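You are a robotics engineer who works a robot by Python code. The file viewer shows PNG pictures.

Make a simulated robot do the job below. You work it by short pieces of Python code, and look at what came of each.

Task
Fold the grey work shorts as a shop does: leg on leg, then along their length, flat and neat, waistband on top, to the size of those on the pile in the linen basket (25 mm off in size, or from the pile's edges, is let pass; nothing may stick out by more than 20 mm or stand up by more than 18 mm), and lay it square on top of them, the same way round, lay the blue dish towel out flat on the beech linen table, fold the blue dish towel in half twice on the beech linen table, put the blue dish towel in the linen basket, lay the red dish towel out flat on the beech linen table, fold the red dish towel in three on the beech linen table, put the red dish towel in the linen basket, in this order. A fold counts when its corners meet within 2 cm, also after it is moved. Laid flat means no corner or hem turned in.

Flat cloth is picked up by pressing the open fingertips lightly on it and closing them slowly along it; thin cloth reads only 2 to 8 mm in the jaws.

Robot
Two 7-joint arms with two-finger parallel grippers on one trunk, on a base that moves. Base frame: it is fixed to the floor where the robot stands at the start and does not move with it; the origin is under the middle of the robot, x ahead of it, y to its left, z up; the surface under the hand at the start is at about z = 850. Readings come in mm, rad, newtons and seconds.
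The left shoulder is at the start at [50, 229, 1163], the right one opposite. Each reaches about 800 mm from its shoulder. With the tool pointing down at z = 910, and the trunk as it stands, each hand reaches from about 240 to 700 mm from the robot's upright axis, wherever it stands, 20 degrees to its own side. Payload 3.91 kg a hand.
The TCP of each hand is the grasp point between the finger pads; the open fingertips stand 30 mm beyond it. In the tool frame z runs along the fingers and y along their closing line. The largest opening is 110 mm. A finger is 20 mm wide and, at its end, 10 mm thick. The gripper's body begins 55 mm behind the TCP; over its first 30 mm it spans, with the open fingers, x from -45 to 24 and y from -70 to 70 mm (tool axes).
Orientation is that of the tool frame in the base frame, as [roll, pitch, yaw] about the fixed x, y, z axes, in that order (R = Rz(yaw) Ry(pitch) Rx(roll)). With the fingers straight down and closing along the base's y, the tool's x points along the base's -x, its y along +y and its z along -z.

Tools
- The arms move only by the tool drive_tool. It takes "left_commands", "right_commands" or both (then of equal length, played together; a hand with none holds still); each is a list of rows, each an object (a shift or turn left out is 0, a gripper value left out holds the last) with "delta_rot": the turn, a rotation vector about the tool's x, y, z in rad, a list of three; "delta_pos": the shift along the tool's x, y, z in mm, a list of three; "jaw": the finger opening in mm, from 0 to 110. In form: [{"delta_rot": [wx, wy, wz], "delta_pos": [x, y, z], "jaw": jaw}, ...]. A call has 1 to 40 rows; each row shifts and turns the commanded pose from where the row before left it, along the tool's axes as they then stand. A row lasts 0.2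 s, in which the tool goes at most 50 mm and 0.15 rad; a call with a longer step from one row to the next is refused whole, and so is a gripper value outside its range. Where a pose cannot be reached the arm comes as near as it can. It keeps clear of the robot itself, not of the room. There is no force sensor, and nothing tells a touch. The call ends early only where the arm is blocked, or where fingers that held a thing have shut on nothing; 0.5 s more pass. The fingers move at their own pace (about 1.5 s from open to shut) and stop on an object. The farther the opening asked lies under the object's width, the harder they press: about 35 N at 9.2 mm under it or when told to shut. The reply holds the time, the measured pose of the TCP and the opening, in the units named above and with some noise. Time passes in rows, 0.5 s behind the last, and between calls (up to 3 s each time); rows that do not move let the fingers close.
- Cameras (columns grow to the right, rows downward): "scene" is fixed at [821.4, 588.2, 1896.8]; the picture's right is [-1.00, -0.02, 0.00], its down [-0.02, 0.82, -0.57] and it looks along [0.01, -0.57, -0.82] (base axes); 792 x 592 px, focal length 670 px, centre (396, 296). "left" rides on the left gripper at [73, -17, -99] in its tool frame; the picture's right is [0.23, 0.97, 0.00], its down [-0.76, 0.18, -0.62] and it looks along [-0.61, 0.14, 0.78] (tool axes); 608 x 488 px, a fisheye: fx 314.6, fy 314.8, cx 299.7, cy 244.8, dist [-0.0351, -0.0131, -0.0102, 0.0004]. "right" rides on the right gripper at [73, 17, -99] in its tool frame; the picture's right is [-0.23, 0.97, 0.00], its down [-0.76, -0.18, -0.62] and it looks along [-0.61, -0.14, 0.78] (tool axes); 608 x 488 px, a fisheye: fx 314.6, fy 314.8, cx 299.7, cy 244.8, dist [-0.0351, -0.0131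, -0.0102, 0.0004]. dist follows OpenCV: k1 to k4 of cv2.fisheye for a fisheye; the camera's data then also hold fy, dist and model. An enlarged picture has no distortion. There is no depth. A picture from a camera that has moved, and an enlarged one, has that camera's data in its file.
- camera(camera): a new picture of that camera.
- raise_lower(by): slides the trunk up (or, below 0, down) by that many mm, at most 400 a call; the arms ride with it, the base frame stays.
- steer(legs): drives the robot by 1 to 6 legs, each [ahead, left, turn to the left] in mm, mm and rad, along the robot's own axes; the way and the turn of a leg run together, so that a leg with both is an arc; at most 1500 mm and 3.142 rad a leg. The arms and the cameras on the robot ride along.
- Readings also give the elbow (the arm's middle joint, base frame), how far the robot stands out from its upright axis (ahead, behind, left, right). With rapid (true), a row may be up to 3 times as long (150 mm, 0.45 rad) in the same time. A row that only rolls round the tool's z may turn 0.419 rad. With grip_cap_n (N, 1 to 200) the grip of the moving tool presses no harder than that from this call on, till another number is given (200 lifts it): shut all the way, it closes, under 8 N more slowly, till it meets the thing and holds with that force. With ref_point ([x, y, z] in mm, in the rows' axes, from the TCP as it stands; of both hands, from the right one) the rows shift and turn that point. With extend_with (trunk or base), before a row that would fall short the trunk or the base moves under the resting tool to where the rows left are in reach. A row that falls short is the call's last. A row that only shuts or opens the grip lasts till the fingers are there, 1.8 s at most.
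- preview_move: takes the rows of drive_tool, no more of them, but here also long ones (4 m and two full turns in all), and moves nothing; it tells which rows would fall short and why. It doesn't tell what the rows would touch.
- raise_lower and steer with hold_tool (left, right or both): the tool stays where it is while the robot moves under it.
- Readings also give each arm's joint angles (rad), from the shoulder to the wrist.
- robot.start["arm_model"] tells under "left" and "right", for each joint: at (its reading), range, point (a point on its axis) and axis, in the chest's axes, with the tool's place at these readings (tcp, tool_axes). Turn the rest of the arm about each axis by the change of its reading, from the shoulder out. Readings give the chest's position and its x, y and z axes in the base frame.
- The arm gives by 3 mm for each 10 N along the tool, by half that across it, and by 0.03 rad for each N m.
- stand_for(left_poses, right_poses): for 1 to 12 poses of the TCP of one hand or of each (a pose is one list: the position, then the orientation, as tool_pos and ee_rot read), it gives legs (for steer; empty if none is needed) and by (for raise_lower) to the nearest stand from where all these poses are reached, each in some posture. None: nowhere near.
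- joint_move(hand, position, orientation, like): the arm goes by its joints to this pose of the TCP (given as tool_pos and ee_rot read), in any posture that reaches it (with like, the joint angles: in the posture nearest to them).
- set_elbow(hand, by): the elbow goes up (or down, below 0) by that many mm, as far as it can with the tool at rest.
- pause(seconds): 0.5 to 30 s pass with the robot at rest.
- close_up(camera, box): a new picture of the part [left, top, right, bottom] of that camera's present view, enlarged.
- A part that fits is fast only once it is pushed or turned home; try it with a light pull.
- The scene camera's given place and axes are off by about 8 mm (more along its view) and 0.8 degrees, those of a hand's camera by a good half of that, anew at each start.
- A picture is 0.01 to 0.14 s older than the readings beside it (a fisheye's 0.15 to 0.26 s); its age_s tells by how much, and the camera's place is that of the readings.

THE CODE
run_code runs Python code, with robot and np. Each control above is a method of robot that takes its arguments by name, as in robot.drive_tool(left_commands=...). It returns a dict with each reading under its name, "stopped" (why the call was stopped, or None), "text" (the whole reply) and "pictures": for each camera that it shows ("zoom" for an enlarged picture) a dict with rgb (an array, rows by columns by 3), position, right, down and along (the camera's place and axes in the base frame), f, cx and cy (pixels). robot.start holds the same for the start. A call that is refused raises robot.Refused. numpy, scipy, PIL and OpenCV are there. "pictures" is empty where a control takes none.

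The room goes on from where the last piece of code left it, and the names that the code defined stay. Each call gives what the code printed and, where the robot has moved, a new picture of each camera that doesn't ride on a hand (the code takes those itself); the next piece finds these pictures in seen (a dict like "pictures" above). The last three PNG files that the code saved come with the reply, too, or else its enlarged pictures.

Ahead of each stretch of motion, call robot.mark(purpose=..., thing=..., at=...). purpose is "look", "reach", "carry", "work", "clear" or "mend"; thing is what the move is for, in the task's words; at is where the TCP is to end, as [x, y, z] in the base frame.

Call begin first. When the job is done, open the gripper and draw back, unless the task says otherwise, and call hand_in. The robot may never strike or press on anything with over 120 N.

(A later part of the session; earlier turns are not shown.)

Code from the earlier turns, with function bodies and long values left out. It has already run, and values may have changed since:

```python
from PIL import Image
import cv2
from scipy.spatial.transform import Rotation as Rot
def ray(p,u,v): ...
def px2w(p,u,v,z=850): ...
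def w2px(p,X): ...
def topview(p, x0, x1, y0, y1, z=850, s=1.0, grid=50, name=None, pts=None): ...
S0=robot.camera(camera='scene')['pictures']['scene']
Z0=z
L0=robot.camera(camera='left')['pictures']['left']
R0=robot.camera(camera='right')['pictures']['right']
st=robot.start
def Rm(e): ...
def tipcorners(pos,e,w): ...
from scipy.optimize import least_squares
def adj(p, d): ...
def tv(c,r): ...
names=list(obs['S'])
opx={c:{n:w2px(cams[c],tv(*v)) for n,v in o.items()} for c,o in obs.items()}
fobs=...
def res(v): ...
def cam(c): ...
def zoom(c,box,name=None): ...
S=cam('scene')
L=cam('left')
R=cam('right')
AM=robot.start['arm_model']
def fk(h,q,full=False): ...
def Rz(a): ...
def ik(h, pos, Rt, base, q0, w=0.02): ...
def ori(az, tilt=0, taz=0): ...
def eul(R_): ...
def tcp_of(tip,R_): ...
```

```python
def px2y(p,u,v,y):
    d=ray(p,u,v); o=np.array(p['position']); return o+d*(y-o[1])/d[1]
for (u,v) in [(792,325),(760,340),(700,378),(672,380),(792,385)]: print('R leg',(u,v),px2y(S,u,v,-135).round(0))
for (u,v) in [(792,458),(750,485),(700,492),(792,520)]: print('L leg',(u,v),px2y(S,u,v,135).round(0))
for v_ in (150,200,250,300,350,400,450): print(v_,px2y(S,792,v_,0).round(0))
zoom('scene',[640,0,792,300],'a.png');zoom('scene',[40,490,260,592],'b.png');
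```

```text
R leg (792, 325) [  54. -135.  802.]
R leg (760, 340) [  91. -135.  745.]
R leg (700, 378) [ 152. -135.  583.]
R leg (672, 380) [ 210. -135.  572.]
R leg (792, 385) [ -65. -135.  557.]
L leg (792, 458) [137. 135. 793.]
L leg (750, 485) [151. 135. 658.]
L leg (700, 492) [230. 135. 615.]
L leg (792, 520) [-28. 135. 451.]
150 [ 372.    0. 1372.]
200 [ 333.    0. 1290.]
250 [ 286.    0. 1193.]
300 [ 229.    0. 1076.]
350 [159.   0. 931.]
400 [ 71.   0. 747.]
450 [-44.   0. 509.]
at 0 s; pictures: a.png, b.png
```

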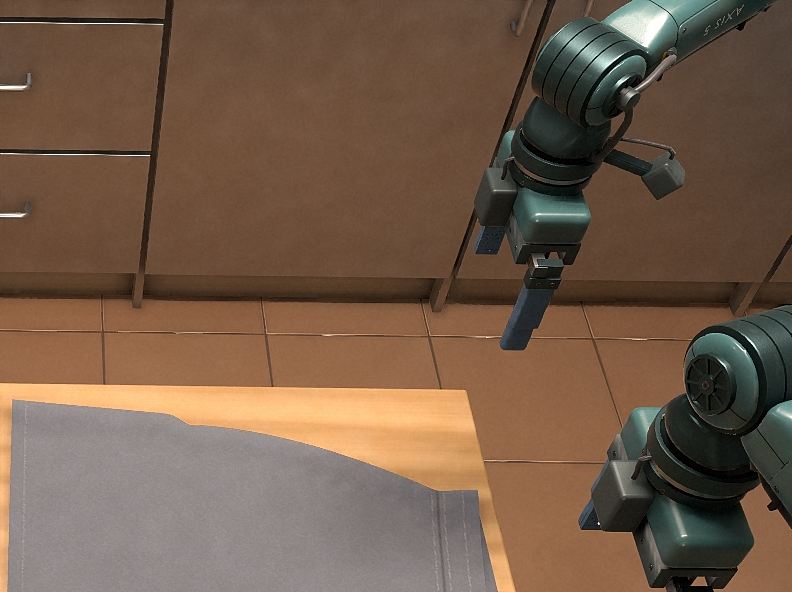

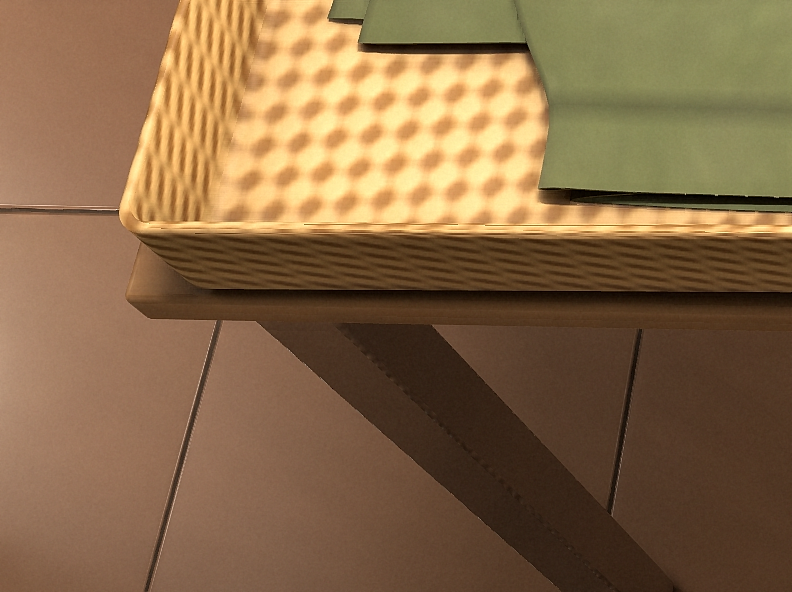

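```python
from scipy.interpolate import PchipInterpolator
from scipy.spatial.transform import Slerp, RotationSpline
cur=dict(robot.start); CMD={}; JAW={'left':110.,'right':110.}
def meas(h): return np.array(cur[h+'_tool_pos'],float),Rm(cur[h+'_ee_rot'])
def tip(h): p,R_=meas(h); return p+30*R_[:,2]
def ctip(h): p,R_=CMD[h]; return p+30*R_[:,2]
def sync(*hs):
    for h in (hs or ('left','right')): CMD[h]=meas(h)
sync()
def base():
    c=cur['chest position']; a=cur['chest axes'][0]; return np.array([c[0],c[1],np.degrees(np.arctan2(a[1],a[0])),c[2]])
def report(r=None):
    for h in ('left','right'):
        p,R_=meas(h); print(h,'tip',tip(h).round(1),'err',(tip(h)-ctip(h)).round(1),'rot',np.degrees(Rot.from_matrix(R_@CMD[h][1].T).magnitude()).round(1),'w',cur[h+'_gripper_width'],'q',cur[h+'_joint angles'])
    print('base',base().round(1),'t',cur['time_s'],'stopped',cur['stopped'])
def plan(W,start,jaw0,v=40,w=0.13,ease=True,n=None):
    # W: hand -> list of (tip, R, jaw); equal lengths. gives dense lists of (tcp,R,jaw)
    hs=list(W); m=len(W[hs[0]]); K={}
    for h in hs:
        T=[start[h][0]+30*start[h][1][:,2]];Rs=[start[h][1]];J=[jaw0[h]]
        for q in W[h]:
            T.append(T[-1] if q[0] is None else np.array(q[0],float)); Rs.append(Rs[-1] if len(q)<2 or q[1] is None else q[1]); J.append(J[-1] if len(q)<3 or q[2] is None else q[2])
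        K[h]=(np.array(T),Rot.from_matrix(np.array(Rs)),np.array(J,float))
    dur=np.zeros(m)
    for h in hs:
        T,Rs,J=K[h]
        dur=np.maximum(dur,np.maximum(np.linalg.norm(np.diff(T,axis=0),axis=1)/v,(Rs[1:]*Rs[:-1].inv()).magnitude()/w))
    dur=np.maximum(dur,0.3); t=np.r_[0,np.cumsum(dur)]
    N=n or int(np.ceil(t[-1]+(1.5 if ease else 0)))
    while True:
        wt=np.ones(N)
        if ease and N>=5: wt[0]=.55; wt[-2]=.75; wt[-1]=.35
        s=np.cumsum(wt)/wt.sum()*t[-1]; s[-1]=t[-1]; out={}; ok=True
        for h in hs:
            T,Rs,J=K[h]; Tp=PchipInterpolator(t,T)(s); Rp=Slerp(t,Rs)(np.minimum(s,t[-1])).as_matrix(); Jp=np.interp(s,t,J)
            out[h]=[(Tp[i]-30*Rp[i][:,2],Rp[i],Jp[i]) for i in range(N)]
            for r in torows(out[h],start[h]):
                if np.linalg.norm(r['delta_pos'])>49.5 or np.linalg.norm(r['delta_rot'])>.149: ok=False
        if ok: return out
        N+=1
def torows(seq,start):
    p,R_=start; rows=[]
    for q,Q,j in seq:
        rows.append({'delta_pos':(R_.T@(q-p)).tolist(),'delta_rot':Rot.from_matrix(R_.T@Q).as_rotvec().tolist(),'jaw':float(np.clip(j,0,110))}); p,R_=q,Q
    return rows
def run(D,quiet=False,**kw):
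    global cur
    N=len(next(iter(D.values())))
    for a in range(0,N,40):
        args={h+'_commands':torows(D[h][a:a+40],CMD[h]) for h in D}
        cur=robot.drive_tool(**args,**kw)
        for h in D: q=D[h][a:a+40][-1]; CMD[h]=(q[0],q[1]); JAW[h]=q[2]
        if cur['stopped']:
            print('STOPPED',cur['text']); report(); sync(); return False
    if not quiet: report()
    return True
def go(left=None,right=None,v=40,w=0.13,ease=True,n=None,quiet=False,**kw):
    W={h:x for h,x in (('left',left),('right',right)) if x}
    return run(plan(W,CMD,JAW,v,w,ease,n),quiet,**kw)
def prev(left=None,right=None,b=None):
    # preview, as if the base stood at b (x,y,heading[,chest z])
    bn=base(); args={}
    if b is None: b=bn
    b=np.r_[b,bn[3]][:4]
    A=Rz(bn[2])@Rz(b[2]).T
    for h,x in (('left',left),('right',right)):
        if x:
            seq=[(A@(tcp_of(q[0],q[1])-b[[0,1,3]])+bn[[0,1,3]],A@q[1],q[2] if len(q)>2 and q[2] is not None else JAW[h]) for q in x]
            args[h+'_commands']=torows(seq,CMD[h])
    return robot.preview_move(**args)['text']
def leg_to(b0,b1):
    th=np.radians((b1[2]-b0[2]+180)%360-180); d=(Rz(b0[2]).T@np.array([b1[0]-b0[0],b1[1]-b0[1],0]))
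    k=1 if abs(th)<1e-6 else (th/2)/np.sin(th/2); u=k*(Rz(-np.degrees(th)/2)@d)
    return [float(u[0]),float(u[1]),float(th)]
def steer(*bs,**kw):
    global cur
    b=base(); legs=[]
    for q in bs: legs.append(leg_to(b,q)); b=q
    cur=robot.steer(legs=legs,**kw); sync(); report(); print(cur['stands out'])
    if cur['stopped']: print(cur['text'])
def arcpt(x,r,th,yc=-78,z0=853,k=1.0): return np.array([x,yc-r*np.cos(np.radians(th)),z0+k*r*np.sin(np.radians(th))])
for b in [(60,-130,-60),(80,-130,-55),(80,-100,-60)]:
  for azl,azr in [(-90,-90),(0,0),(-90,90)]:
    Lw=[([700,-380,1000],ori(azl))]+[(arcpt(805,302,t),ori(azl,10,-90)) for t in (0,20,40)]
    Rw=[([380,-280,1000],ori(azr))]+[(arcpt(385,187,t),ori(azr)) for t in (0,20,40)]
    print(b,azl,azr,prev(Lw,Rw,b))
```

```text
(60, -130, -60) -90 -90 left hand would fall short: row 1, 2, 3, 4 (row 1: joint 7 at its end (1 is at the shoulder); short by 102.0 mm and 0.14 rad; another posture of the arm reaches the last pose; with extend_with the robot looks for a place from which the rows are in reach)
right hand would fall short: row 1, 2, 3, 4 (row 1: joint 1, 2 at its end (1 is at the shoulder); short by 307.0 mm and 0.297 rad; no clear posture reaches the last pose from here; it does with the base 0.0 mm ahead and 100.0 to the left; it does with the tool turned by [0.14, 0.227, 0.0] rad about the base axes; with extend_with the robot looks for a place from which the rows are in reach)
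(60, -130, -60) 0 0 right hand would fall short: row 1, 2, 3, 4 (row 1: joint 1, 2 at its end (1 is at the shoulder); short by 307.0 mm and 0.646 rad; no clear posture reaches the last pose from here; it does with the base 0.0 mm ahead and 100.0 to the left; it does with the tool turned by [0.14, 0.227, 0.0] rad about the base axes; with extend_with the robot looks for a place from which the rows are in reach)
(60, -130, -60) -90 90 left hand would fall short: row 1, 2, 3, 4 (row 1: joint 7 at its end (1 is at the shoulder); short by 101.0 mm and 0.14 rad; another posture of the arm reaches the last pose; with extend_with the robot looks for a place from which the rows are in reach)
right hand would fall short: row 1, 2, 3, 4 (row 1: joint 1, 2 at its end (1 is at the shoulder); short by 308.0 mm and 1.588 rad; no clear posture reaches the last pose from here; it does with the base 0.0 mm ahead and 100.0 to the left; it does with the tool turned by [0.227, -0.14, 0.0] rad about the base axes; with extend_with the robot looks for a place from which the rows are in reach)
(80, -130, -55) -90 -90 left hand would fall short: row 1, 2, 3, 4 (row 1: joint 7 at its end (1 is at the shoulder); short by 85.0 mm and 0.14 rad; another posture of the arm reaches the last pose; with extend_with the robot looks for a place from which the rows are in reach)
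right hand would fall short: row 1, 2, 3, 4 (row 1: joint 1, 2 at its end (1 is at the shoulder); short by 264.0 mm and 0.332 rad; another posture of the arm reaches the last pose; with extend_with the robot looks for a place from which the rows are in reach)
(80, -130, -55) 0 0 right hand would fall short: row 1, 2, 3, 4 (row 1: joint 1, 2 at its end (1 is at the shoulder); short by 264.0 mm and 0.541 rad; another posture of the arm reaches the last pose; with extend_with the robot looks for a place from which the rows are in reach)
(80, -130, -55) -90 90 left hand would fall short: row 1, 2, 3, 4 (row 1: joint 7 at its end (1 is at the shoulder); short by 86.0 mm and 0.14 rad; another posture of the arm reaches the last pose; with extend_with the robot looks for a place from which the rows are in reach)
right hand would fall short: row 1, 2, 3, 4 (row 1: joint 1, 2 at its end (1 is at the shoulder); short by 264.0 mm and 1.431 rad; another posture of the arm reaches the last pose; with extend_with the robot looks for a place from which the rows are in reach)
(80, -100, -60) -90 -90 left hand would fall short: row 1, 2, 3, 4 (row 1: joint 7 at its end (1 is at the shoulder); short by 86.0 mm and 0.122 rad; another posture of the arm reaches the last pose; with extend_with the robot looks for a place from which the rows are in reach)
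right hand would fall short: row 1, 2, 3, 4 (row 1: joint 1, 2 at its end (1 is at the shoulder); short by 274.0 mm and 0.297 rad; another posture of the arm reaches the last pose; with extend_with the robot looks for a place from which the rows are in reach)
(80, -100, -60) 0 0 right hand would fall short: row 1, 2, 3, 4 (row 1: joint 1, 2 at its end (1 is at the shoulder); short by 274.0 mm and 0.611 rad; another posture of the arm reaches the last pose; with extend_with the robot looks for a place from which the rows are in reach)
(80, -100, -60) -90 90 left hand would fall short: row 1, 2, 3, 4 (row 1: joint 7 at its end (1 is at the shoulder); short by 86.0 mm and 0.122 rad; another posture of the arm reaches the last pose; with extend_with the robot looks for a place from which the rows are in reach)
right hand would fall short: row 1, 2, 3, 4 (row 1: joint 1, 2 at its end (1 is at the shoulder); short by 274.0 mm and 1.518 rad; another posture of the arm reaches the last pose; with extend_with the robot looks for a place from which the rows are in reach)
at 0 s; pictures: scene
```

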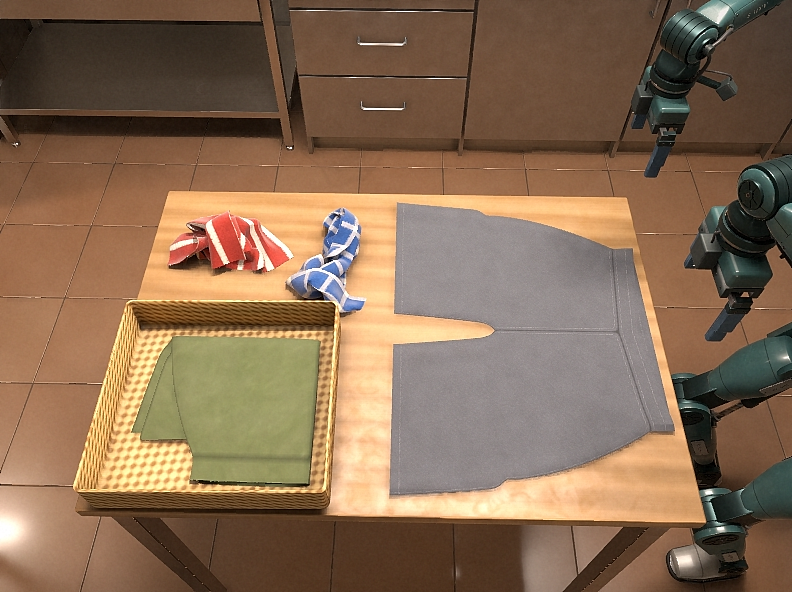

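```python
rng=np.random.default_rng(0)
def margin(h,q):
    rg=np.array(AM[h]['range']); return np.minimum(q-rg[:,0],rg[:,1]-q)
def sols(h,tp,R_,b,n=25):
    rg=np.array(AM[h]['range']); out=[]
    for i in range(n):
        q0=rg[:,0]+(rg[:,1]-rg[:,0])*rng.uniform(.15,.85,7)
        q,e,er=ik(h,tcp_of(tp,R_),R_,b,q0)
        if e<2 and er<.02: out.append(q)
    out.sort(key=lambda q:-np.delete(margin(h,q),3).min()); return out
b=(0,0,0,1163)
for h,tp in (('left',[400,200,1100]),('right',[400,-230,1100])):
    for q in sols(h,tp,ori(180),b)[:6]: print(h,q.round(2),margin(h,q).min().round(2),fk(h,q,True)[2][3].round(0))
b=(640,400,-90,1100)
for h,tp,t in (('left',[805,-380,853],38),('right',[385,-265,853],12)):
    for q in sols(h,tp,ori(90,t,-90),b)[:6]: print(h,q.round(2),margin(h,q).min().round(2),fk(h,q,True)[2][3].round(0))
b=(640,650,-90,1100)
for h,tp,t in (('left',[805,225,875],60),('right',[385,110,875],60)):
    for q in sols(h,tp,ori(90,t,-90),b)[:6]: print(h,q.round(2),margin(h,q).min().round(2),fk(h,q,True)[2][3].round(0))
```

```text
left [ 2.57  0.69 -2.32  1.91 -0.89  1.38  0.86] 0.25 [195. 416. 201.]
left [-0.56  2.46  0.81  1.91 -0.88  1.37  0.86] 0.11 [194. 414. 204.]
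left [ 1.69  0.82 -1.19  1.91 -1.32  1.98  1.16] 0.03 [273. 443.  34.]
left [ 2.72  0.56 -2.54  1.91 -0.73  1.25  0.73] 0.03 [176. 383. 239.]
left [-0.47  2.54  0.68  1.91 -0.78  1.29  0.78] 0.03 [182. 395. 227.]
left [ 1.69  0.82 -1.19  1.91  1.82 -1.98 -1.98] 0.03 [273. 443.  34.]
right [ 2.24  0.92 -1.87  1.92 -1.12  1.66  0.96] 0.34 [ 214. -463.  121.]
right [ 2.04  0.94 -1.64  1.92 -1.2   1.77  1.01] 0.23 [ 228. -467.   90.]
right [-0.47  2.43  0.67  1.92 -0.85  1.35  0.75] 0.13 [ 174. -421.  210.]
right [ 1.84  0.93 -1.38  1.92 -1.27  1.89  1.05] 0.12 [ 243. -466.   57.]
right [-0.43  2.47  0.62  1.92 -0.81  1.31  0.72] 0.09 [ 170. -412.  220.]
right [ 1.7   0.91 -1.21  1.92 -1.32  1.98  1.08] 0.03 [ 253. -462.   34.]
left [ 1.38  0.12 -1.29  0.47 -2.14  0.9   0.43] 0.44 [356. 246. -52.]
left [ 1.52  0.11 -1.89  0.47 -1.6   0.77  0.49] 0.44 [359. 245. -22.]
left [ 1.34  0.1  -1.06  0.47 -2.34  0.94  0.39] 0.44 [354. 241. -63.]
left [ 1.56  0.09 -2.1   0.47 -1.39  0.72  0.48] 0.44 [360. 241. -12.]
left [ 1.57  0.09 -2.14  0.47 -1.35  0.71  0.48] 0.43 [360. 240. -11.]
left [ 1.4   0.12 -1.36  0.47  1.05 -0.89 -2.7 ] 0.31 [356. 247. -49.]
right [ 1.61  0.46 -1.79  0.86 -1.5   1.24  0.41] 0.76 [ 336. -349.    5.]
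right [ 1.62  0.46 -1.82  0.86 -1.47  1.23  0.41] 0.75 [ 337. -349.    8.]
right [ 1.59  0.46 -1.75  0.86 -1.53  1.26  0.41] 0.75 [ 336. -350.    1.]
right [ 1.62  0.46 -1.83  0.86 -1.47  1.23  0.41] 0.74 [ 337. -349.    9.]
right [ 1.52  0.47 -1.58  0.86 -1.67  1.32  0.41] 0.68 [ 335. -351.  -15.]
right [ 1.45  0.46 -1.4   0.86 -1.81  1.39  0.39] 0.62 [ 334. -350.  -32.]
right [ 1.19  1.14 -1.55  2.16  0.18 -1.04 -1.67] 0.35 [ 188. -502.  -55.]
right [ 1.11  1.13 -1.47  2.16  0.19 -1.04 -1.71] 0.35 [ 185. -501.  -64.]
right [ 0.99  1.12 -1.33  2.16  0.19 -1.05 -1.77] 0.35 [ 179. -500.  -78.]
right [ 0.91  1.11 -1.23  2.16  0.19 -1.06 -1.82] 0.35 [ 175. -499.  -89.]
right [ 0.57  1.01 -0.82  2.16  0.2  -1.1  -2.04] 0.35 [ 157. -484. -142.]
right [ 0.57  1.01 -0.82  2.16  0.2  -1.1  -2.04] 0.35 [ 156. -484. -142.]
at 0 s; pictures: none, as the robot has not moved
```

```python
def jmove(h,tp,R_,like=None):
    global cur
    kw={} if like is None else {'like':[float(a) for a in like]}
    cur=robot.joint_move(hand=h,position=tcp_of(tp,R_).tolist(),orientation=eul(R_).tolist(),**kw)
    CMD[h]=(tcp_of(tp,R_),R_); report()
def mark(p,t,at): robot.mark(purpose=p,thing=t,at=[float(a) for a in at])
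mark('reach','grey work shorts',[805,-360,880])
jmove('left',[420,190,1080],ori(180),[2.1,0.8,-1.75,1.9,-1.15,1.7,1.0])
jmove('right',[420,-230,1080],ori(180),[2.1,0.9,-1.72,1.9,-1.17,1.72,1.0])
L=cam('left');R=cam('right'); Image.fromarray(L['rgb']).save('a.png');Image.fromarray(R['rgb']).save('b.png'); print(cur['stands out'])
```

```text
left tip [ 419.6  190.3 1079.8] err [-0.4  0.3 -0.2] rot 0.2 w 109.9 q [2.047, 0.81, -1.726, 1.868, -1.203, 1.658, 1.047]
right tip [ 408.8 -282.6 1113.8] err [ 0.  -0.1 -0.1] rot 0.0 w 109.9 q [-0.386, 2.384, 0.543, 1.841, -0.848, 1.4, -2.545]
base [  -0.1   -0.1    0.  1163.7] t 3.9 stopped None
left tip [ 420.   190.2 1080. ] err [-0.   0.2  0. ] rot 0.3 w 109.9 q [2.053, 0.808, -1.731, 1.864, -1.199, 1.656, 1.044]
right tip [ 420.2 -229.9 1079.5] err [ 0.2  0.1 -0.5] rot 0.2 w 109.9 q [2.012, 0.913, -1.684, 1.868, -1.243, 1.721, 0.965]
base [  -0.    -0.1    0.  1163.2] t 8.8 stopped None
[520.0, 300.0, 500.0, 530.0]
at 9 s; pictures: scene, a.png, b.png
```

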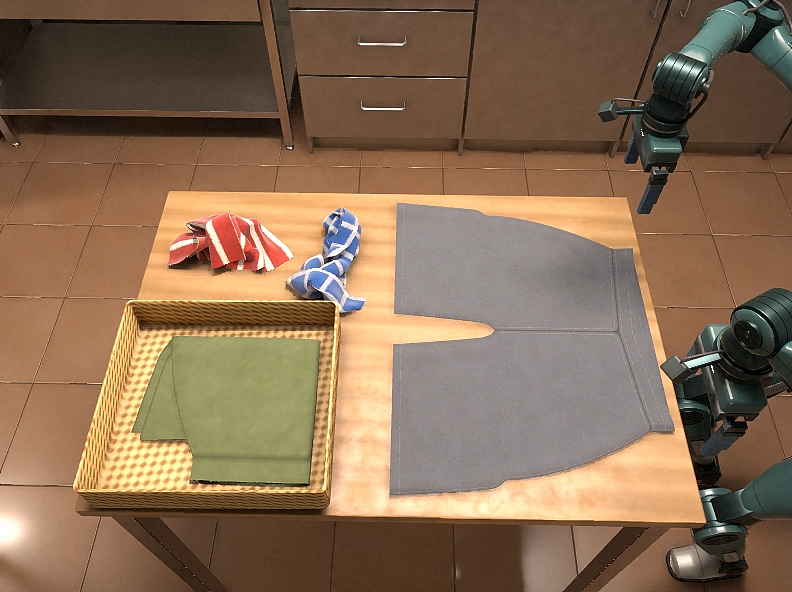

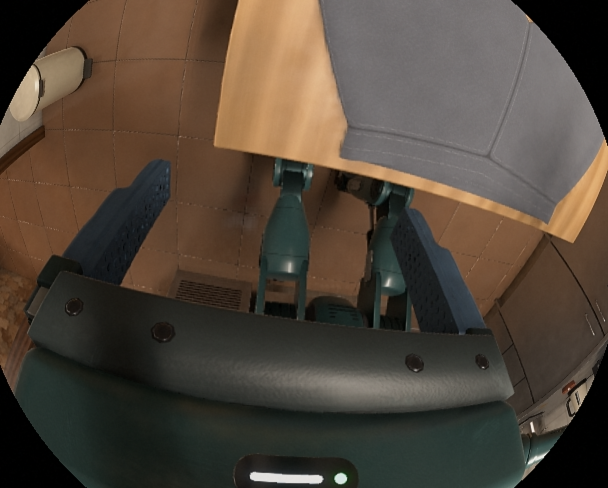

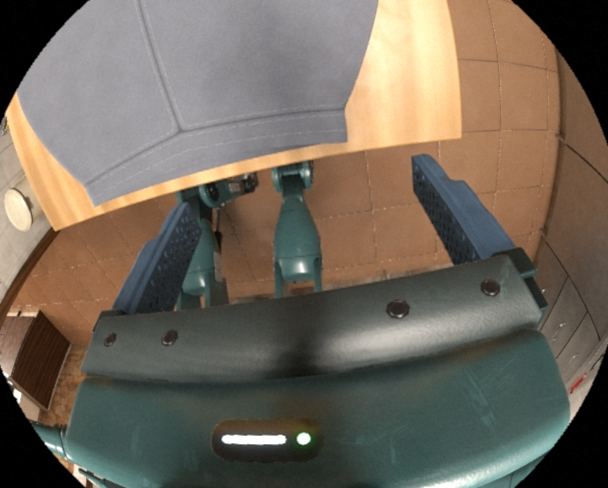

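```python
def tri(*obs):
    A=np.zeros((3,3));bb=np.zeros(3)
    for p,u,v_ in obs:
        d=ray(p,u,v_);M=np.eye(3)-np.outer(d,d);A+=M;bb+=M@np.array(p['position'])
    X=np.linalg.solve(A,bb); e=[np.linalg.norm(np.cross(X-np.array(p['position']),ray(p,u,v_))) for p,u,v_ in obs]
    return X.round(1),np.round(e,1)
L1raw=robot.camera(camera='left')['pictures']['left'];R1raw=robot.camera(camera='right')['pictures']['right']
zl=zoom('left',[230,150,430,335],'a.png');zr=zoom('right',[150,150,350,320],'b.png')
print('tL',px2w(L,215,146),'tR',px2w(R,461,138),px2w(L,572,242),px2w(R,55,230))
print(tri((L,215,146),(R,55,230)),tri((L,572,242),(R,461,138)),tri((L,491,157),(R,180,131)))
```

```text
tL [346.113 271.511 850.   ] tR [ 335.924 -428.114  850.   ] [ 346.859 -425.081  850.   ] [343.303 254.841 850.   ]
(array([338.6, 274.5, 835.3]), array([1.3, 1.3])) (array([ 342. , -426.4,  851.3]), array([5., 5.])) (array([423.2, -80.9, 858.1]), array([3.9, 3.9]))
at 9 s; pictures: a.png, b.png
```

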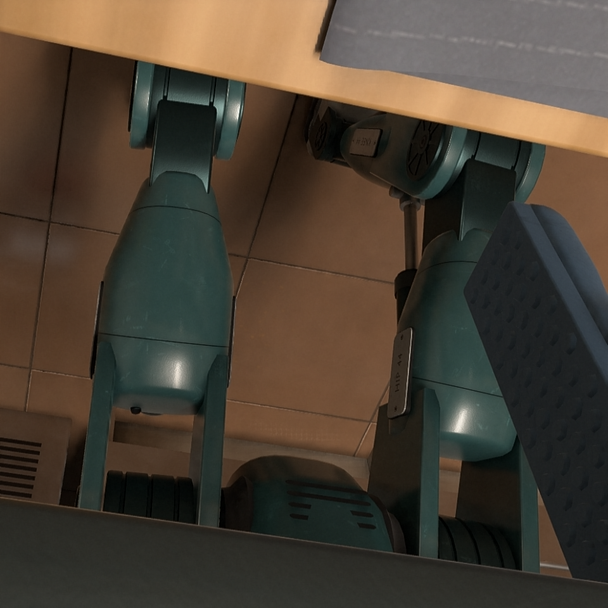

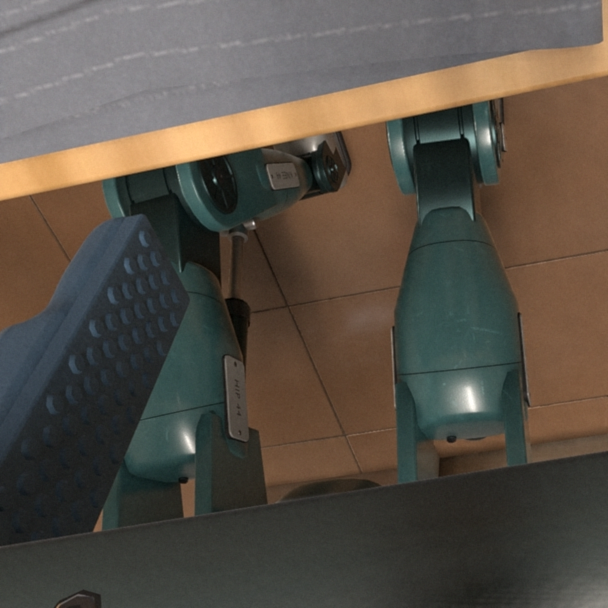

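```python
print('R knee top',tri((zl,490,163),(zr,440,142)))
print('R thigh start',tri((zl,478,230),(zr,447,208)))
print('R thigh seam',tri((zl,462,388),(zr,460,368)))
print('L thigh seam',tri((zl,165,342),(zr,165,414)))
print('L knee',tri((zl,187,103),(zr,150,200)))
print('pelvis',px2y(zl,300,500,0),px2y(zl,300,545,0),px2y(zl,280,458,0))
print('L thigh sides',[px2w(zl,u,340,720).round(0) for u in (95,235)],'knee sides',[px2w(zl,u,100,560).round(0) for u in (130,243)])
```

```text
R knee top (array([ 158.2, -147.7,  490.1]), array([6., 6.]))
R thigh start (array([ 112.7, -144.4,  533.3]), array([4.6, 4.6]))
R thigh seam (array([  23.5, -136.4,  652.1]), array([4.1, 4.1]))
L thigh seam (array([ 33.9, 128.6, 662.4]), array([1.2, 1.2]))
L knee (array([158. , 137.8, 487.7]), array([4.2, 4.2]))
pelvis [-40.893   0.    741.624] [-52.824   0.    777.042] [-78.763   0.    662.956]
L thigh sides [array([ 75., 186., 720.]), array([ 97.,  87., 720.])] knee sides [array([189., 189., 560.]), array([208., 102., 560.])]
at 9 s; pictures: none, as the robot has not moved
```

```python
def rawzoom(c,box): return robot.close_up(camera=c,box=[int(b) for b in box])['pictures']['zoom']
ims=[];FZ={}
for h,boxes in (('left',[[120,140,200,220],[370,190,450,270]]),('right',[[150,185,230,265],[390,135,470,215]])):
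    row=[]
    for i,box in enumerate(boxes):
        z=rawzoom(h,box); FZ[h,i]=(z,meas(h)); im=z['rgb'].copy()
        T_=tipcorners(cur[h+'_tool_pos'],cur[h+'_ee_rot'],110)
        for k,q in enumerate(w2px(z,T_)):
            if abs(q).max()<2000: cv2.circle(im,tuple(int(round(a)) for a in q),2,(255,255,0),-1); cv2.putText(im,str(k),(int(q[0])+4,int(q[1])),0,.5,(255,255,0))
        row.append(np.clip(255*(im/255.)**0.6,0,255).astype(np.uint8))
    Image.fromarray(np.hstack(row)).save(h+'.png'); print(im.shape)
```

```text
(608, 608, 3)
(608, 608, 3)
at 9 s; pictures: left.png, right.png
```

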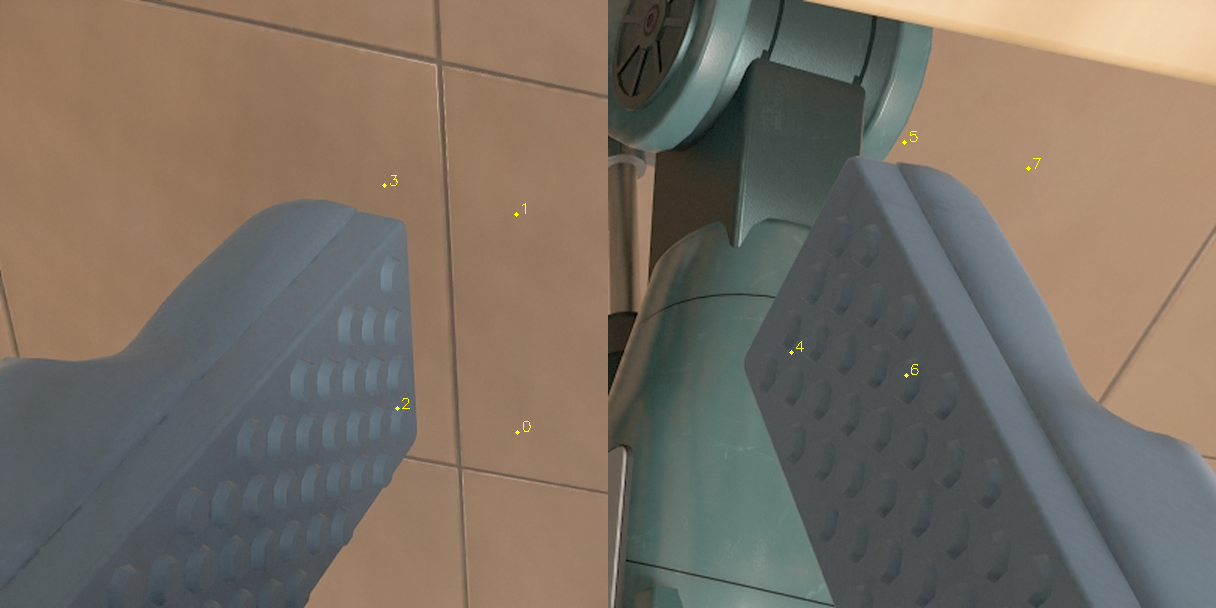

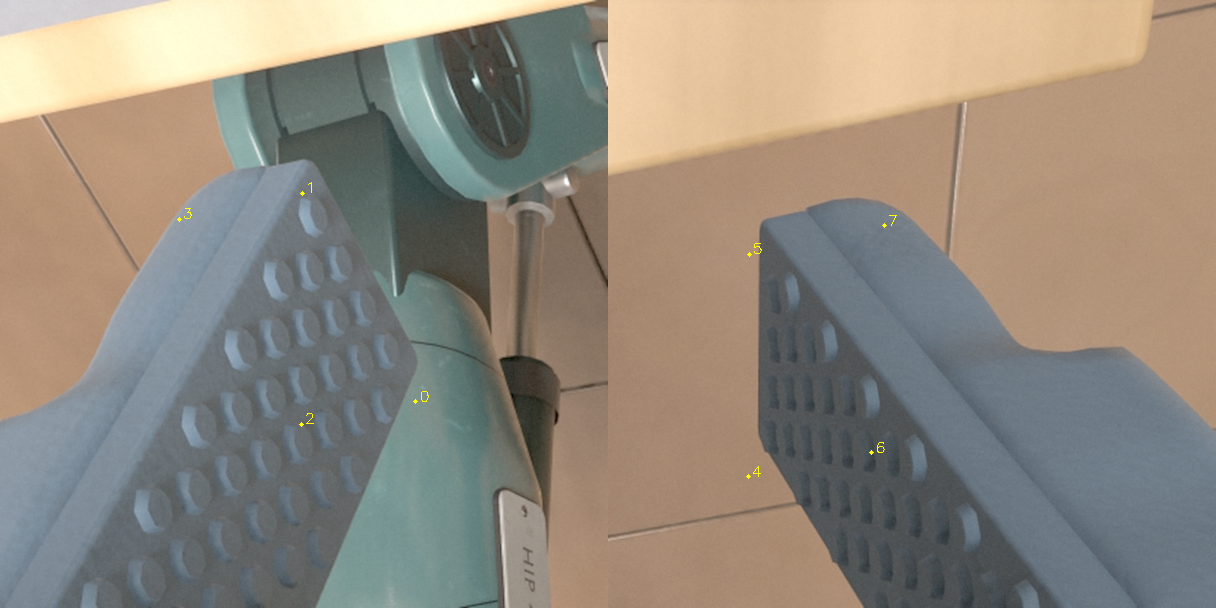

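```python
hobs=[]
for (h,i),lst in {('left',0):[(1,(406,220)),(0,(417,440))],('left',1):[(5,(247,155)),(4,(136,364))],('right',0):[(1,(308,157)),(0,(418,362))],('right',1):[(5,(153,221)),(4,(151,441))]}.items():
    z,(p,R_)=FZ[h,i]; T_=tipcorners(p,eul(R_),110)
    for k,uv in lst: hobs.append((h,z,T_[k],uv))
views=[('left',L0,opx['L']),('right',R0,opx['R']),('scene',S0,opx['S']),
 ('left',L1raw,dict(tL=(216,143),tR=(574,238),T=(491,157),wL=(340,156))),('right',R1raw,dict(tR=(461,135),tL=(55,227),T=(180,131),wR=(347,142)))]
def res2(v):
    d={'left':v[0:6],'right':v[6:12],'scene':v[12:18]}; zt,zs=v[18],v[19]; ho=v[20:35].reshape(5,3); XY=v[35:].reshape(-1,2)
    r=[]
    for c in d:
        s=1 if c=='scene' else .55; r+=list(d[c][:3]/(5*s))+list(d[c][3:]/(0.009*s))
    for i,(c,p,o) in enumerate(views):
        q=adj(p,d[c])
        if c!='scene': q['position']=q['position']+ho[i]
        for n,uv in o.items():
            r+=list((w2px(q,np.r_[XY[names.index(n)],zt if n[0]=='t' else zs])-np.array(uv))/(1 if i<3 else 2))
    for z,X,uv,i in fobs: r+=list((w2px(adj(z,d['scene']),X+ho[i])-uv)/5)
    for h,z,X,uv in hobs: r+=list((w2px(adj(z,d[h]),X)-uv)/7)
    r+=list(ho.ravel()/2.5)+[(zt-850)/5,(zs-zt-6)/3]
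    return np.array(r)
sol=least_squares(res2,np.r_[v[:20],np.zeros(15),v[26:]],loss='soft_l1'); v2=sol.x
print(sol.cost,len(sol.fun)); print(v2[:18].reshape(3,6),v2[18:20],v2[20:35].reshape(5,3)); print(dict(zip(names,v2[35:].reshape(-1,2).round(1).tolist())))
DC={'left':v2[0:6],'right':v2[6:12],'scene':v2[12:18]}
S=cam('scene'); Sstart=S
zs_=zoom('scene',[380,180,690,510]); topview(zs_,330,870,-440,280,z=856,s=1.5,name='top.png')
print([px2w(S,*q,851).round(0) for q in [(168,191),(626,197),(705,522),(76,509)]])
```

```text
Traceback (most recent call last):
  File "code17", line 22, in <module>
    sol=least_squares(res2,np.r_[v[:20],np.zeros(15),v[26:]],loss='soft_l1'); v2=sol.x
                                 ~^^^^^
TypeError: 'int' object is not subscriptable
at 9 s; pictures: none, as the robot has not moved
```

```python
v1=sol.x
sol2=least_squares(res2,np.r_[v1[:20],np.zeros(15),v1[26:]],loss='soft_l1'); v2=sol2.x
print(sol2.cost,len(sol2.fun)); print(v2[:18].reshape(3,6),v2[18:20],v2[20:35].reshape(5,3)); print(dict(zip(names,v2[35:].reshape(-1,2).round(1).tolist())))
DC={'left':v2[0:6],'right':v2[6:12],'scene':v2[12:18]}
S=cam('scene'); Sstart=S
zs_=zoom('scene',[380,180,690,510]); topview(zs_,330,870,-440,280,z=856,s=1.5,name='top.png')
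print([px2w(S,*q,851).round(0) for q in [(168,191),(626,197),(705,522),(76,509)]])
```

```text
26.034852691550032 125
[[ 5.992 -1.681  6.132 -0.    -0.003  0.011]
 [-0.857  1.946  0.263 -0.006  0.002 -0.005]
 [ 0.978 -2.451 -8.214  0.005  0.002  0.004]] [848.127 856.306] [[ 0.277 -1.337 -2.973]
 [ 2.571  1.491  0.489]
 [-0.     0.     0.   ]
 [-4.295 -1.084 -0.299]
 [ 0.339  0.769  1.065]]
{'tR': [339.8, -426.7], 'tL': [343.0, 267.9], 'wR': [358.9, -273.4], 'wL': [359.9, 118.4], 'T': [419.5, -79.4], 'cr': [647.5, -77.8], 'hLo': [838.4, 233.4], 'hLi': [836.1, -44.9], 'hRi': [835.6, -113.1]}
[array([1331., -428.,  851.]), array([ 341., -425.,  851.]), array([345., 268., 851.]), array([1330.,  262.,  851.])]
at 9 s; pictures: top.png
```

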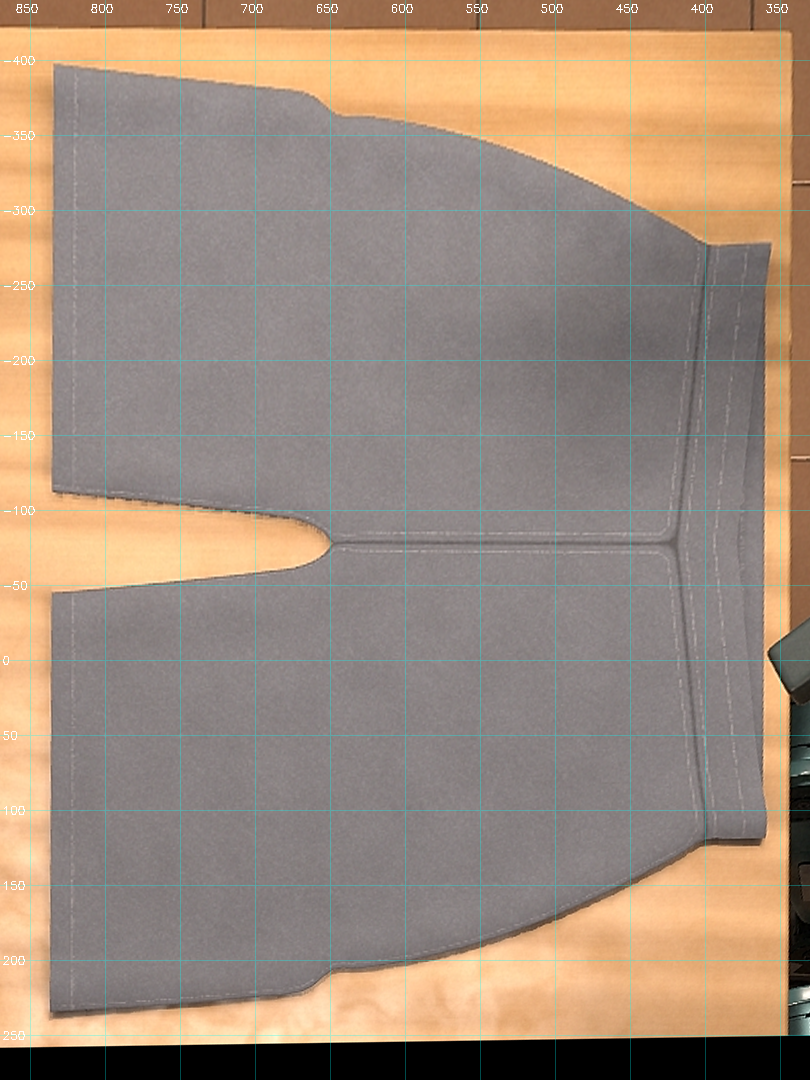

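```python
def sweep(b0,*bs):
    out=[];b=np.array(b0[:3],float)
    for q in bs:
        a,l,th=leg_to(b,q); c=b.copy()
        for i in range(50):
            d=Rz(c[2]+np.degrees(th)/100)@np.array([a,l,0])/50; c=c+np.array([d[0],d[1],np.degrees(th)/50]); out.append(c.copy())
        b=np.array(q[:3],float)
    return np.array(out)
def boxdist(c,fp,pts):
    q=(pts-c[:2])@Rz(c[2])[:2,:2]; dx=np.maximum(np.maximum(fp[0]-q[:,0],q[:,0]-fp[1]),0); dy=np.maximum(np.abs(q[:,1])-fp[2],0); return np.hypot(dx,dy).min()
def rect(x0,x1,y0,y1):
    s=np.linspace(0,1,60); return np.r_[np.c_[x0+(x1-x0)*s,0*s+y0],np.c_[x0+(x1-x0)*s,0*s+y1],np.c_[0*s+x0,y0+(y1-y0)*s],np.c_[0*s+x1,y0+(y1-y0)*s]]
LEGS=np.vstack([rect(x,x+42,y,y+42) for x in (362,1269) for y in (206,-407)]); TOP=rect(341,1331,-427,268); JUNK=rect(150,2000,1060,1400)
def clear(*bs):
    P_=sweep(base(),*bs)
    return [round(min(boxdist(c,fp,o) for c in P_)) for fp,o in (((-300,210,200),LEGS),((-300,110,200),TOP),((-300,210,200),JUNK))]
path=[(90,520,-30),(640,570,-90),(640,397,-90)]
print(clear(*path[:2]),clear(*path), sweep(base(),*path)[::10].round(0))
```

```text
[108, 182, 81] [36, 19, 81] [[ -1.  11.  -1.]
 [ -4. 117.  -7.]
 [  4. 224. -13.]
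 [ 24. 329. -19.]
 [ 54. 431. -25.]
 [100. 527. -31.]
 [201. 581. -43.]
 [312. 613. -55.]
 [428. 621. -67.]
 [542. 605. -79.]
 [640. 567. -90.]
 [640. 532. -90.]
 [640. 497. -90.]
 [640. 463. -90.]
 [640. 428. -90.]]
at 9 s; pictures: none, as the robot has not moved
```

```python
mark('reach','grey work shorts',[805,-360,880])
steer((90,520,-30),(640,560,-90))
def pics(a='left',b='right'):
    global L,R,S
    L=cam('left');R=cam('right');S=cam('scene'); Image.fromarray(np.hstack([L['rgb'],R['rgb']])).save('hands.png')
pics()
```

```text
left tip [ 852.5  160.5 1080.1] err [0. 0. 0.] rot 0.0 w 109.9 q [2.053, 0.808, -1.731, 1.864, -1.199, 1.656, 1.044]
right tip [ 432.7  142.4 1080.5] err [0. 0. 0.] rot 0.0 w 109.9 q [2.014, 0.911, -1.682, 1.868, -1.241, 1.723, 0.965]
base [ 644.7  572.   -87.6 1163.3] t 18.6 stopped None
[520.0, 300.0, 500.0, 530.0]
at 19 s; pictures: scene, hands.png
```

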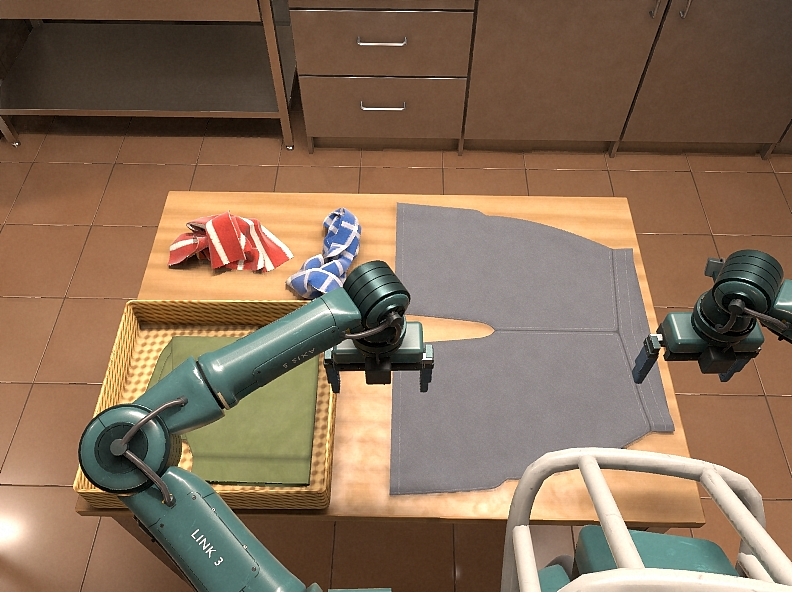

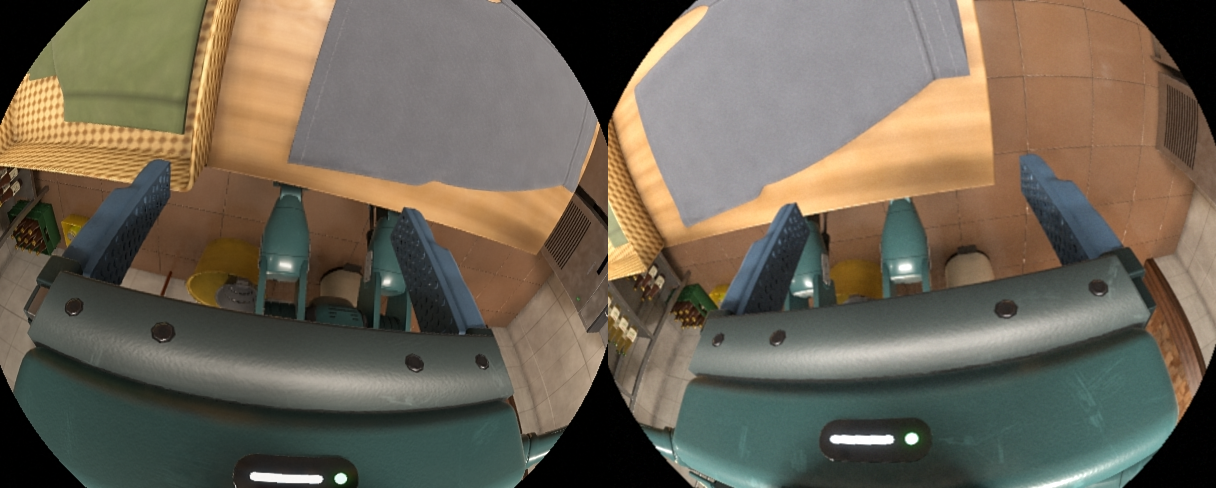

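```python
print('L: hLo',px2w(L,288,162,855).round(0),'wL',px2w(L,572,192,855).round(0),'tL',px2w(L,538,252,849).round(0))
print('R: hLo',px2w(R,686-608,226,855).round(0),'wL',px2w(R,969-608,75,855).round(0),'tL',px2w(R,993-608,183,849).round(0))
zl=zoom('left',[0,0,240,200],'a.png'); Lpile=zl
Z0a=adj(Z0,DC['scene'])
topview(zl,900,1330,-100,290,z=865,s=1.8,name='b.png');topview(Z0a,900,1330,-100,290,z=865,s=1.8,name='c.png');
```

```text
L: hLo [838. 237. 855.] wL [350. 117. 855.] tL [336. 262. 849.]
R: hLo [836. 243. 855.] wL [361. 126. 855.] tL [342. 273. 849.]
at 19 s; pictures: a.png, b.png, c.png
```

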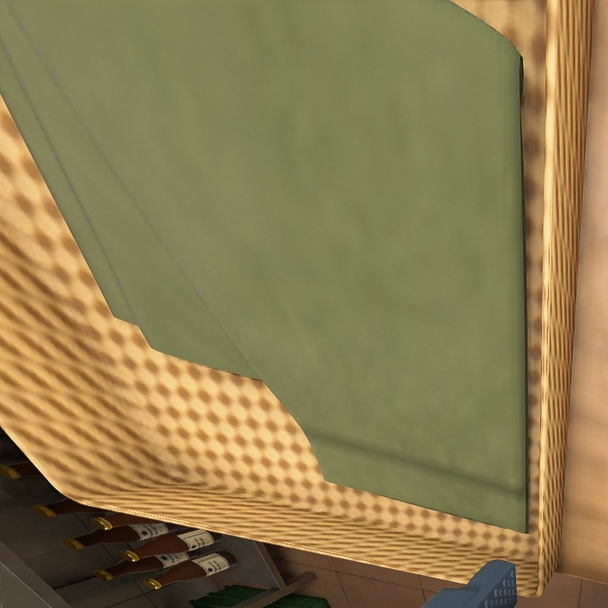

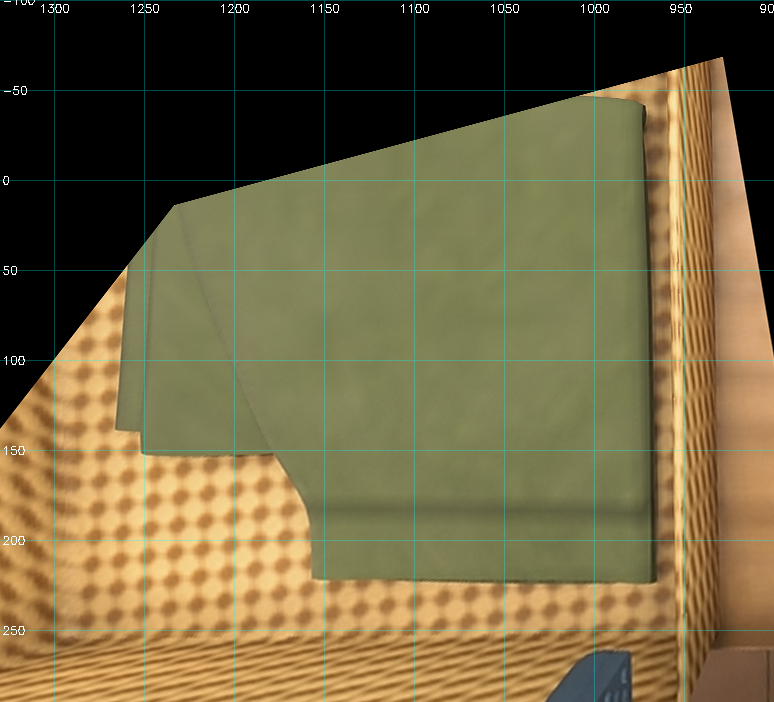

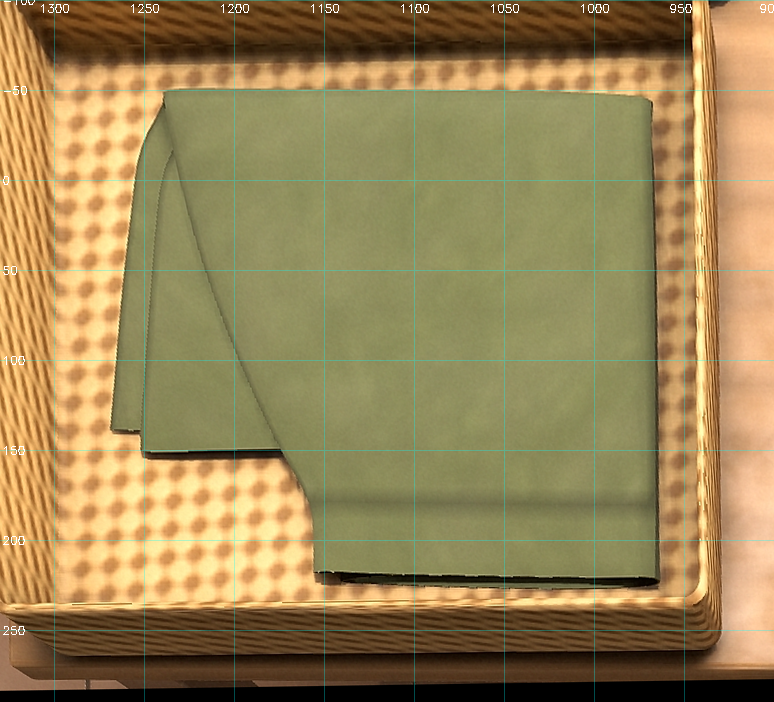

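```python
for b in [(640,397,-90),(640,385,-90),(640,390,-90,1110),(640,390,-92,1163)]:
  for tl_ in (35,40,45):
    Lw=[([812,-370,950],ori(90,tl_,-90)),([812,-387,855],ori(90,tl_,-90))]
    Rw=[([385,-250,950],ori(90,15,-90)),([385,-267,852],ori(90,15,-90))]
    print(b,tl_,prev(Lw,Rw,b))
```

```text
(640, 397, -90) 35 left hand would fall short: row 2 (row 2: the arm is stretched; short by 33.0 mm and 0.0 rad; the last pose is in reach with the trunk moved by -100.0 mm; with extend_with the robot looks for a place from which the rows are in reach)
(640, 397, -90) 40 every row is in reach
(640, 397, -90) 45 every row is in reach
(640, 385, -90) 35 every row is in reach
(640, 385, -90) 40 every row is in reach
(640, 385, -90) 45 every row is in reach
(640, 390, -90, 1110) 35 every row is in reach
(640, 390, -90, 1110) 40 every row is in reach
(640, 390, -90, 1110) 45 every row is in reach
(640, 390, -92, 1163) 35 every row is in reach
(640, 390, -92, 1163) 40 every row is in reach
(640, 390, -92, 1163) 45 every row is in reach
at 19 s; pictures: scene
```

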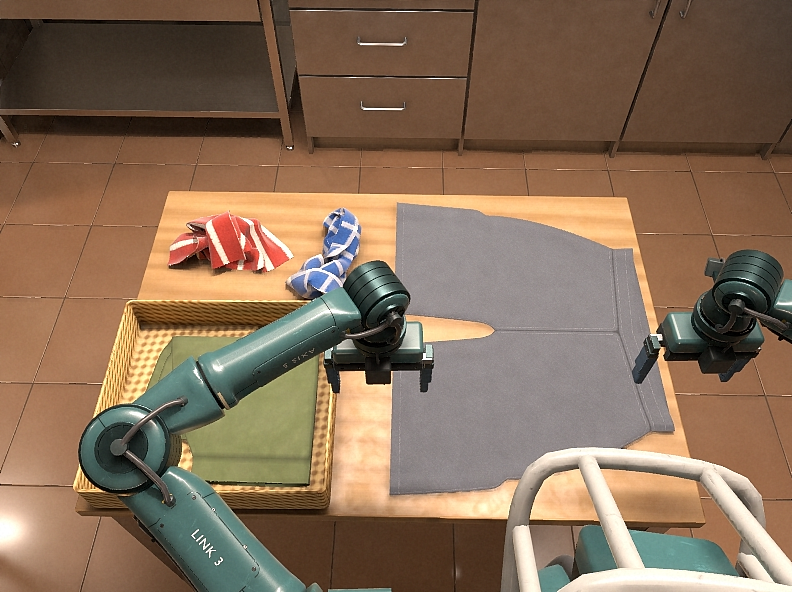

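```python
mark('reach','grey work shorts',[810,-368,880])
steer((645,383,-90))
Lw=[([810,-375,905],ori(90,35,-90),50)]; Rw=[([385,-262,905],ori(90,10,-90),50)]
print(prev(Lw+[([810,-387,853],ori(90,35,-90),50)],Rw+[([385,-267,850],ori(90,10,-90),50)]))
```

```text
left tip [ 840.7    3.8 1080.1] err [0. 0. 0.] rot 0.0 w 109.9 q [2.053, 0.808, -1.731, 1.864, -1.199, 1.656, 1.044]
right tip [ 420.8   -1.5 1080.5] err [0. 0. 0.] rot 0.0 w 109.9 q [2.014, 0.911, -1.682, 1.868, -1.241, 1.723, 0.965]
base [ 645.9  421.6  -89.3 1163.2] t 24.5 stopped stopped in leg 1: the robot was blocked (the scanner: something stands in the base's way); the commanded pose is now the measured one
[520.0, 300.0, 500.0, 530.0]
time_s: 24.5
left_tool_pos: [840.8, 3.9, 1110.1]
left_ee_rot: [3.138, -0.002, -1.562]
left_gripper_width: 109.9
left_joint angles: [2.053, 0.808, -1.731, 1.864, -1.199, 1.656, 1.044]
left_elbow: [1088.1, 173.0, 1266.0]
right_tool_pos: [420.8, -1.6, 1110.5]
right_ee_rot: [3.14, 0.002, -1.559]
right_gripper_width: 109.9
right_joint angles: [2.014, 0.911, -1.682, 1.868, -1.241, 1.723, 0.965]
right_elbow: [186.9, 180.0, 1249.0]
trunk travel left (down, up): [-383.0, 120.0]
robot x, y, heading: [649.8, 424.7, -1.562]
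stands out: [520.0, 300.0, 500.0, 530.0]
chest position: [645.9, 421.6, 1163.2]
chest axes: [[0.0115, -0.9999, 0.0], [0.9999, 0.0115, 0.0], [0.0, 0.0, 1.0]]
stopped in leg 1: the robot was blocked (the scanner: something stands in the base's way); the commanded pose is now the measured one
left hand would fall short: row 1, 2 (row 1: the arm is stretched; short by 27.0 mm and 0.035 rad; no clear posture reaches the last pose from here; it does with the base 100.0 mm ahead and 0.0 to the left; with extend_with the robot looks for a place from which the rows are in reach)
at 24 s; pictures: scene
```

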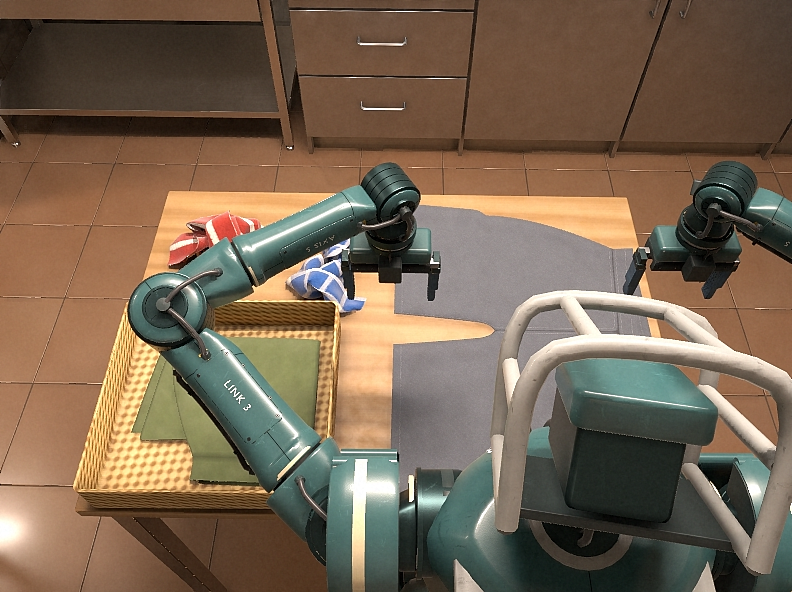

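```python
for dz in (0,-60):
  b=base(); b[3]+=dz
  for tl_,tr_ in ((40,10),(43,14),(46,18),(50,22)):
    Lw=[([810,-375,905],ori(90,tl_,-90)),([810,-387,853],ori(90,tl_,-90))]
    Rw=[([385,-262,905],ori(90,tr_,-90)),([385,-268,850],ori(90,tr_,-90))]
    print(dz,tl_,tr_,prev(Lw,Rw,b))
pics()
```

```text
0 40 10 left hand would fall short: row 1, 2 (row 1: the arm is stretched; short by 9.0 mm and 0.017 rad; no clear posture reaches the last pose from here; it does with the base 100.0 mm ahead and 0.0 to the left; with extend_with the robot looks for a place from which the rows are in reach)
0 43 14 left hand would fall short: row 2 (row 2: the arm is stretched; short by 50.0 mm and 0.0 rad; no clear posture reaches the last pose from here; it does with the base 100.0 mm ahead and 0.0 to the left; with extend_with the robot looks for a place from which the rows are in reach)
0 46 18 left hand would fall short: row 2 (row 2: the arm is stretched; short by 33.0 mm and 0.0 rad; the last pose is in reach with the trunk moved by -100.0 mm; with extend_with the robot looks for a place from which the rows are in reach)
0 50 22 left hand would fall short: row 2 (row 2: the arm is stretched; short by 17.0 mm and 0.0 rad; the last pose is in reach with the trunk moved by -50.0 mm; with extend_with the robot looks for a place from which the rows are in reach)
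-60 40 10 left hand would fall short: row 2 (row 2: the arm is stretched; short by 53.0 mm and 0.0 rad; no clear posture reaches the last pose from here; it does with the base 100.0 mm ahead and 0.0 to the left; with extend_with the robot looks for a place from which the rows are in reach)
-60 43 14 left hand would fall short: row 2 (row 2: the arm is stretched; short by 26.0 mm and 0.0 rad; no clear posture reaches the last pose from here; it does with the base 100.0 mm ahead and 0.0 to the left; with extend_with the robot looks for a place from which the rows are in reach)
-60 46 18 left hand would fall short: row 2 (row 2: the arm is stretched; short by 7.0 mm and 0.0 rad; the last pose is in reach with the trunk moved by -50.0 mm; with extend_with the robot looks for a place from which the rows are in reach)
-60 50 22 every row is in reach
at 24 s; pictures: scene, hands.png
```

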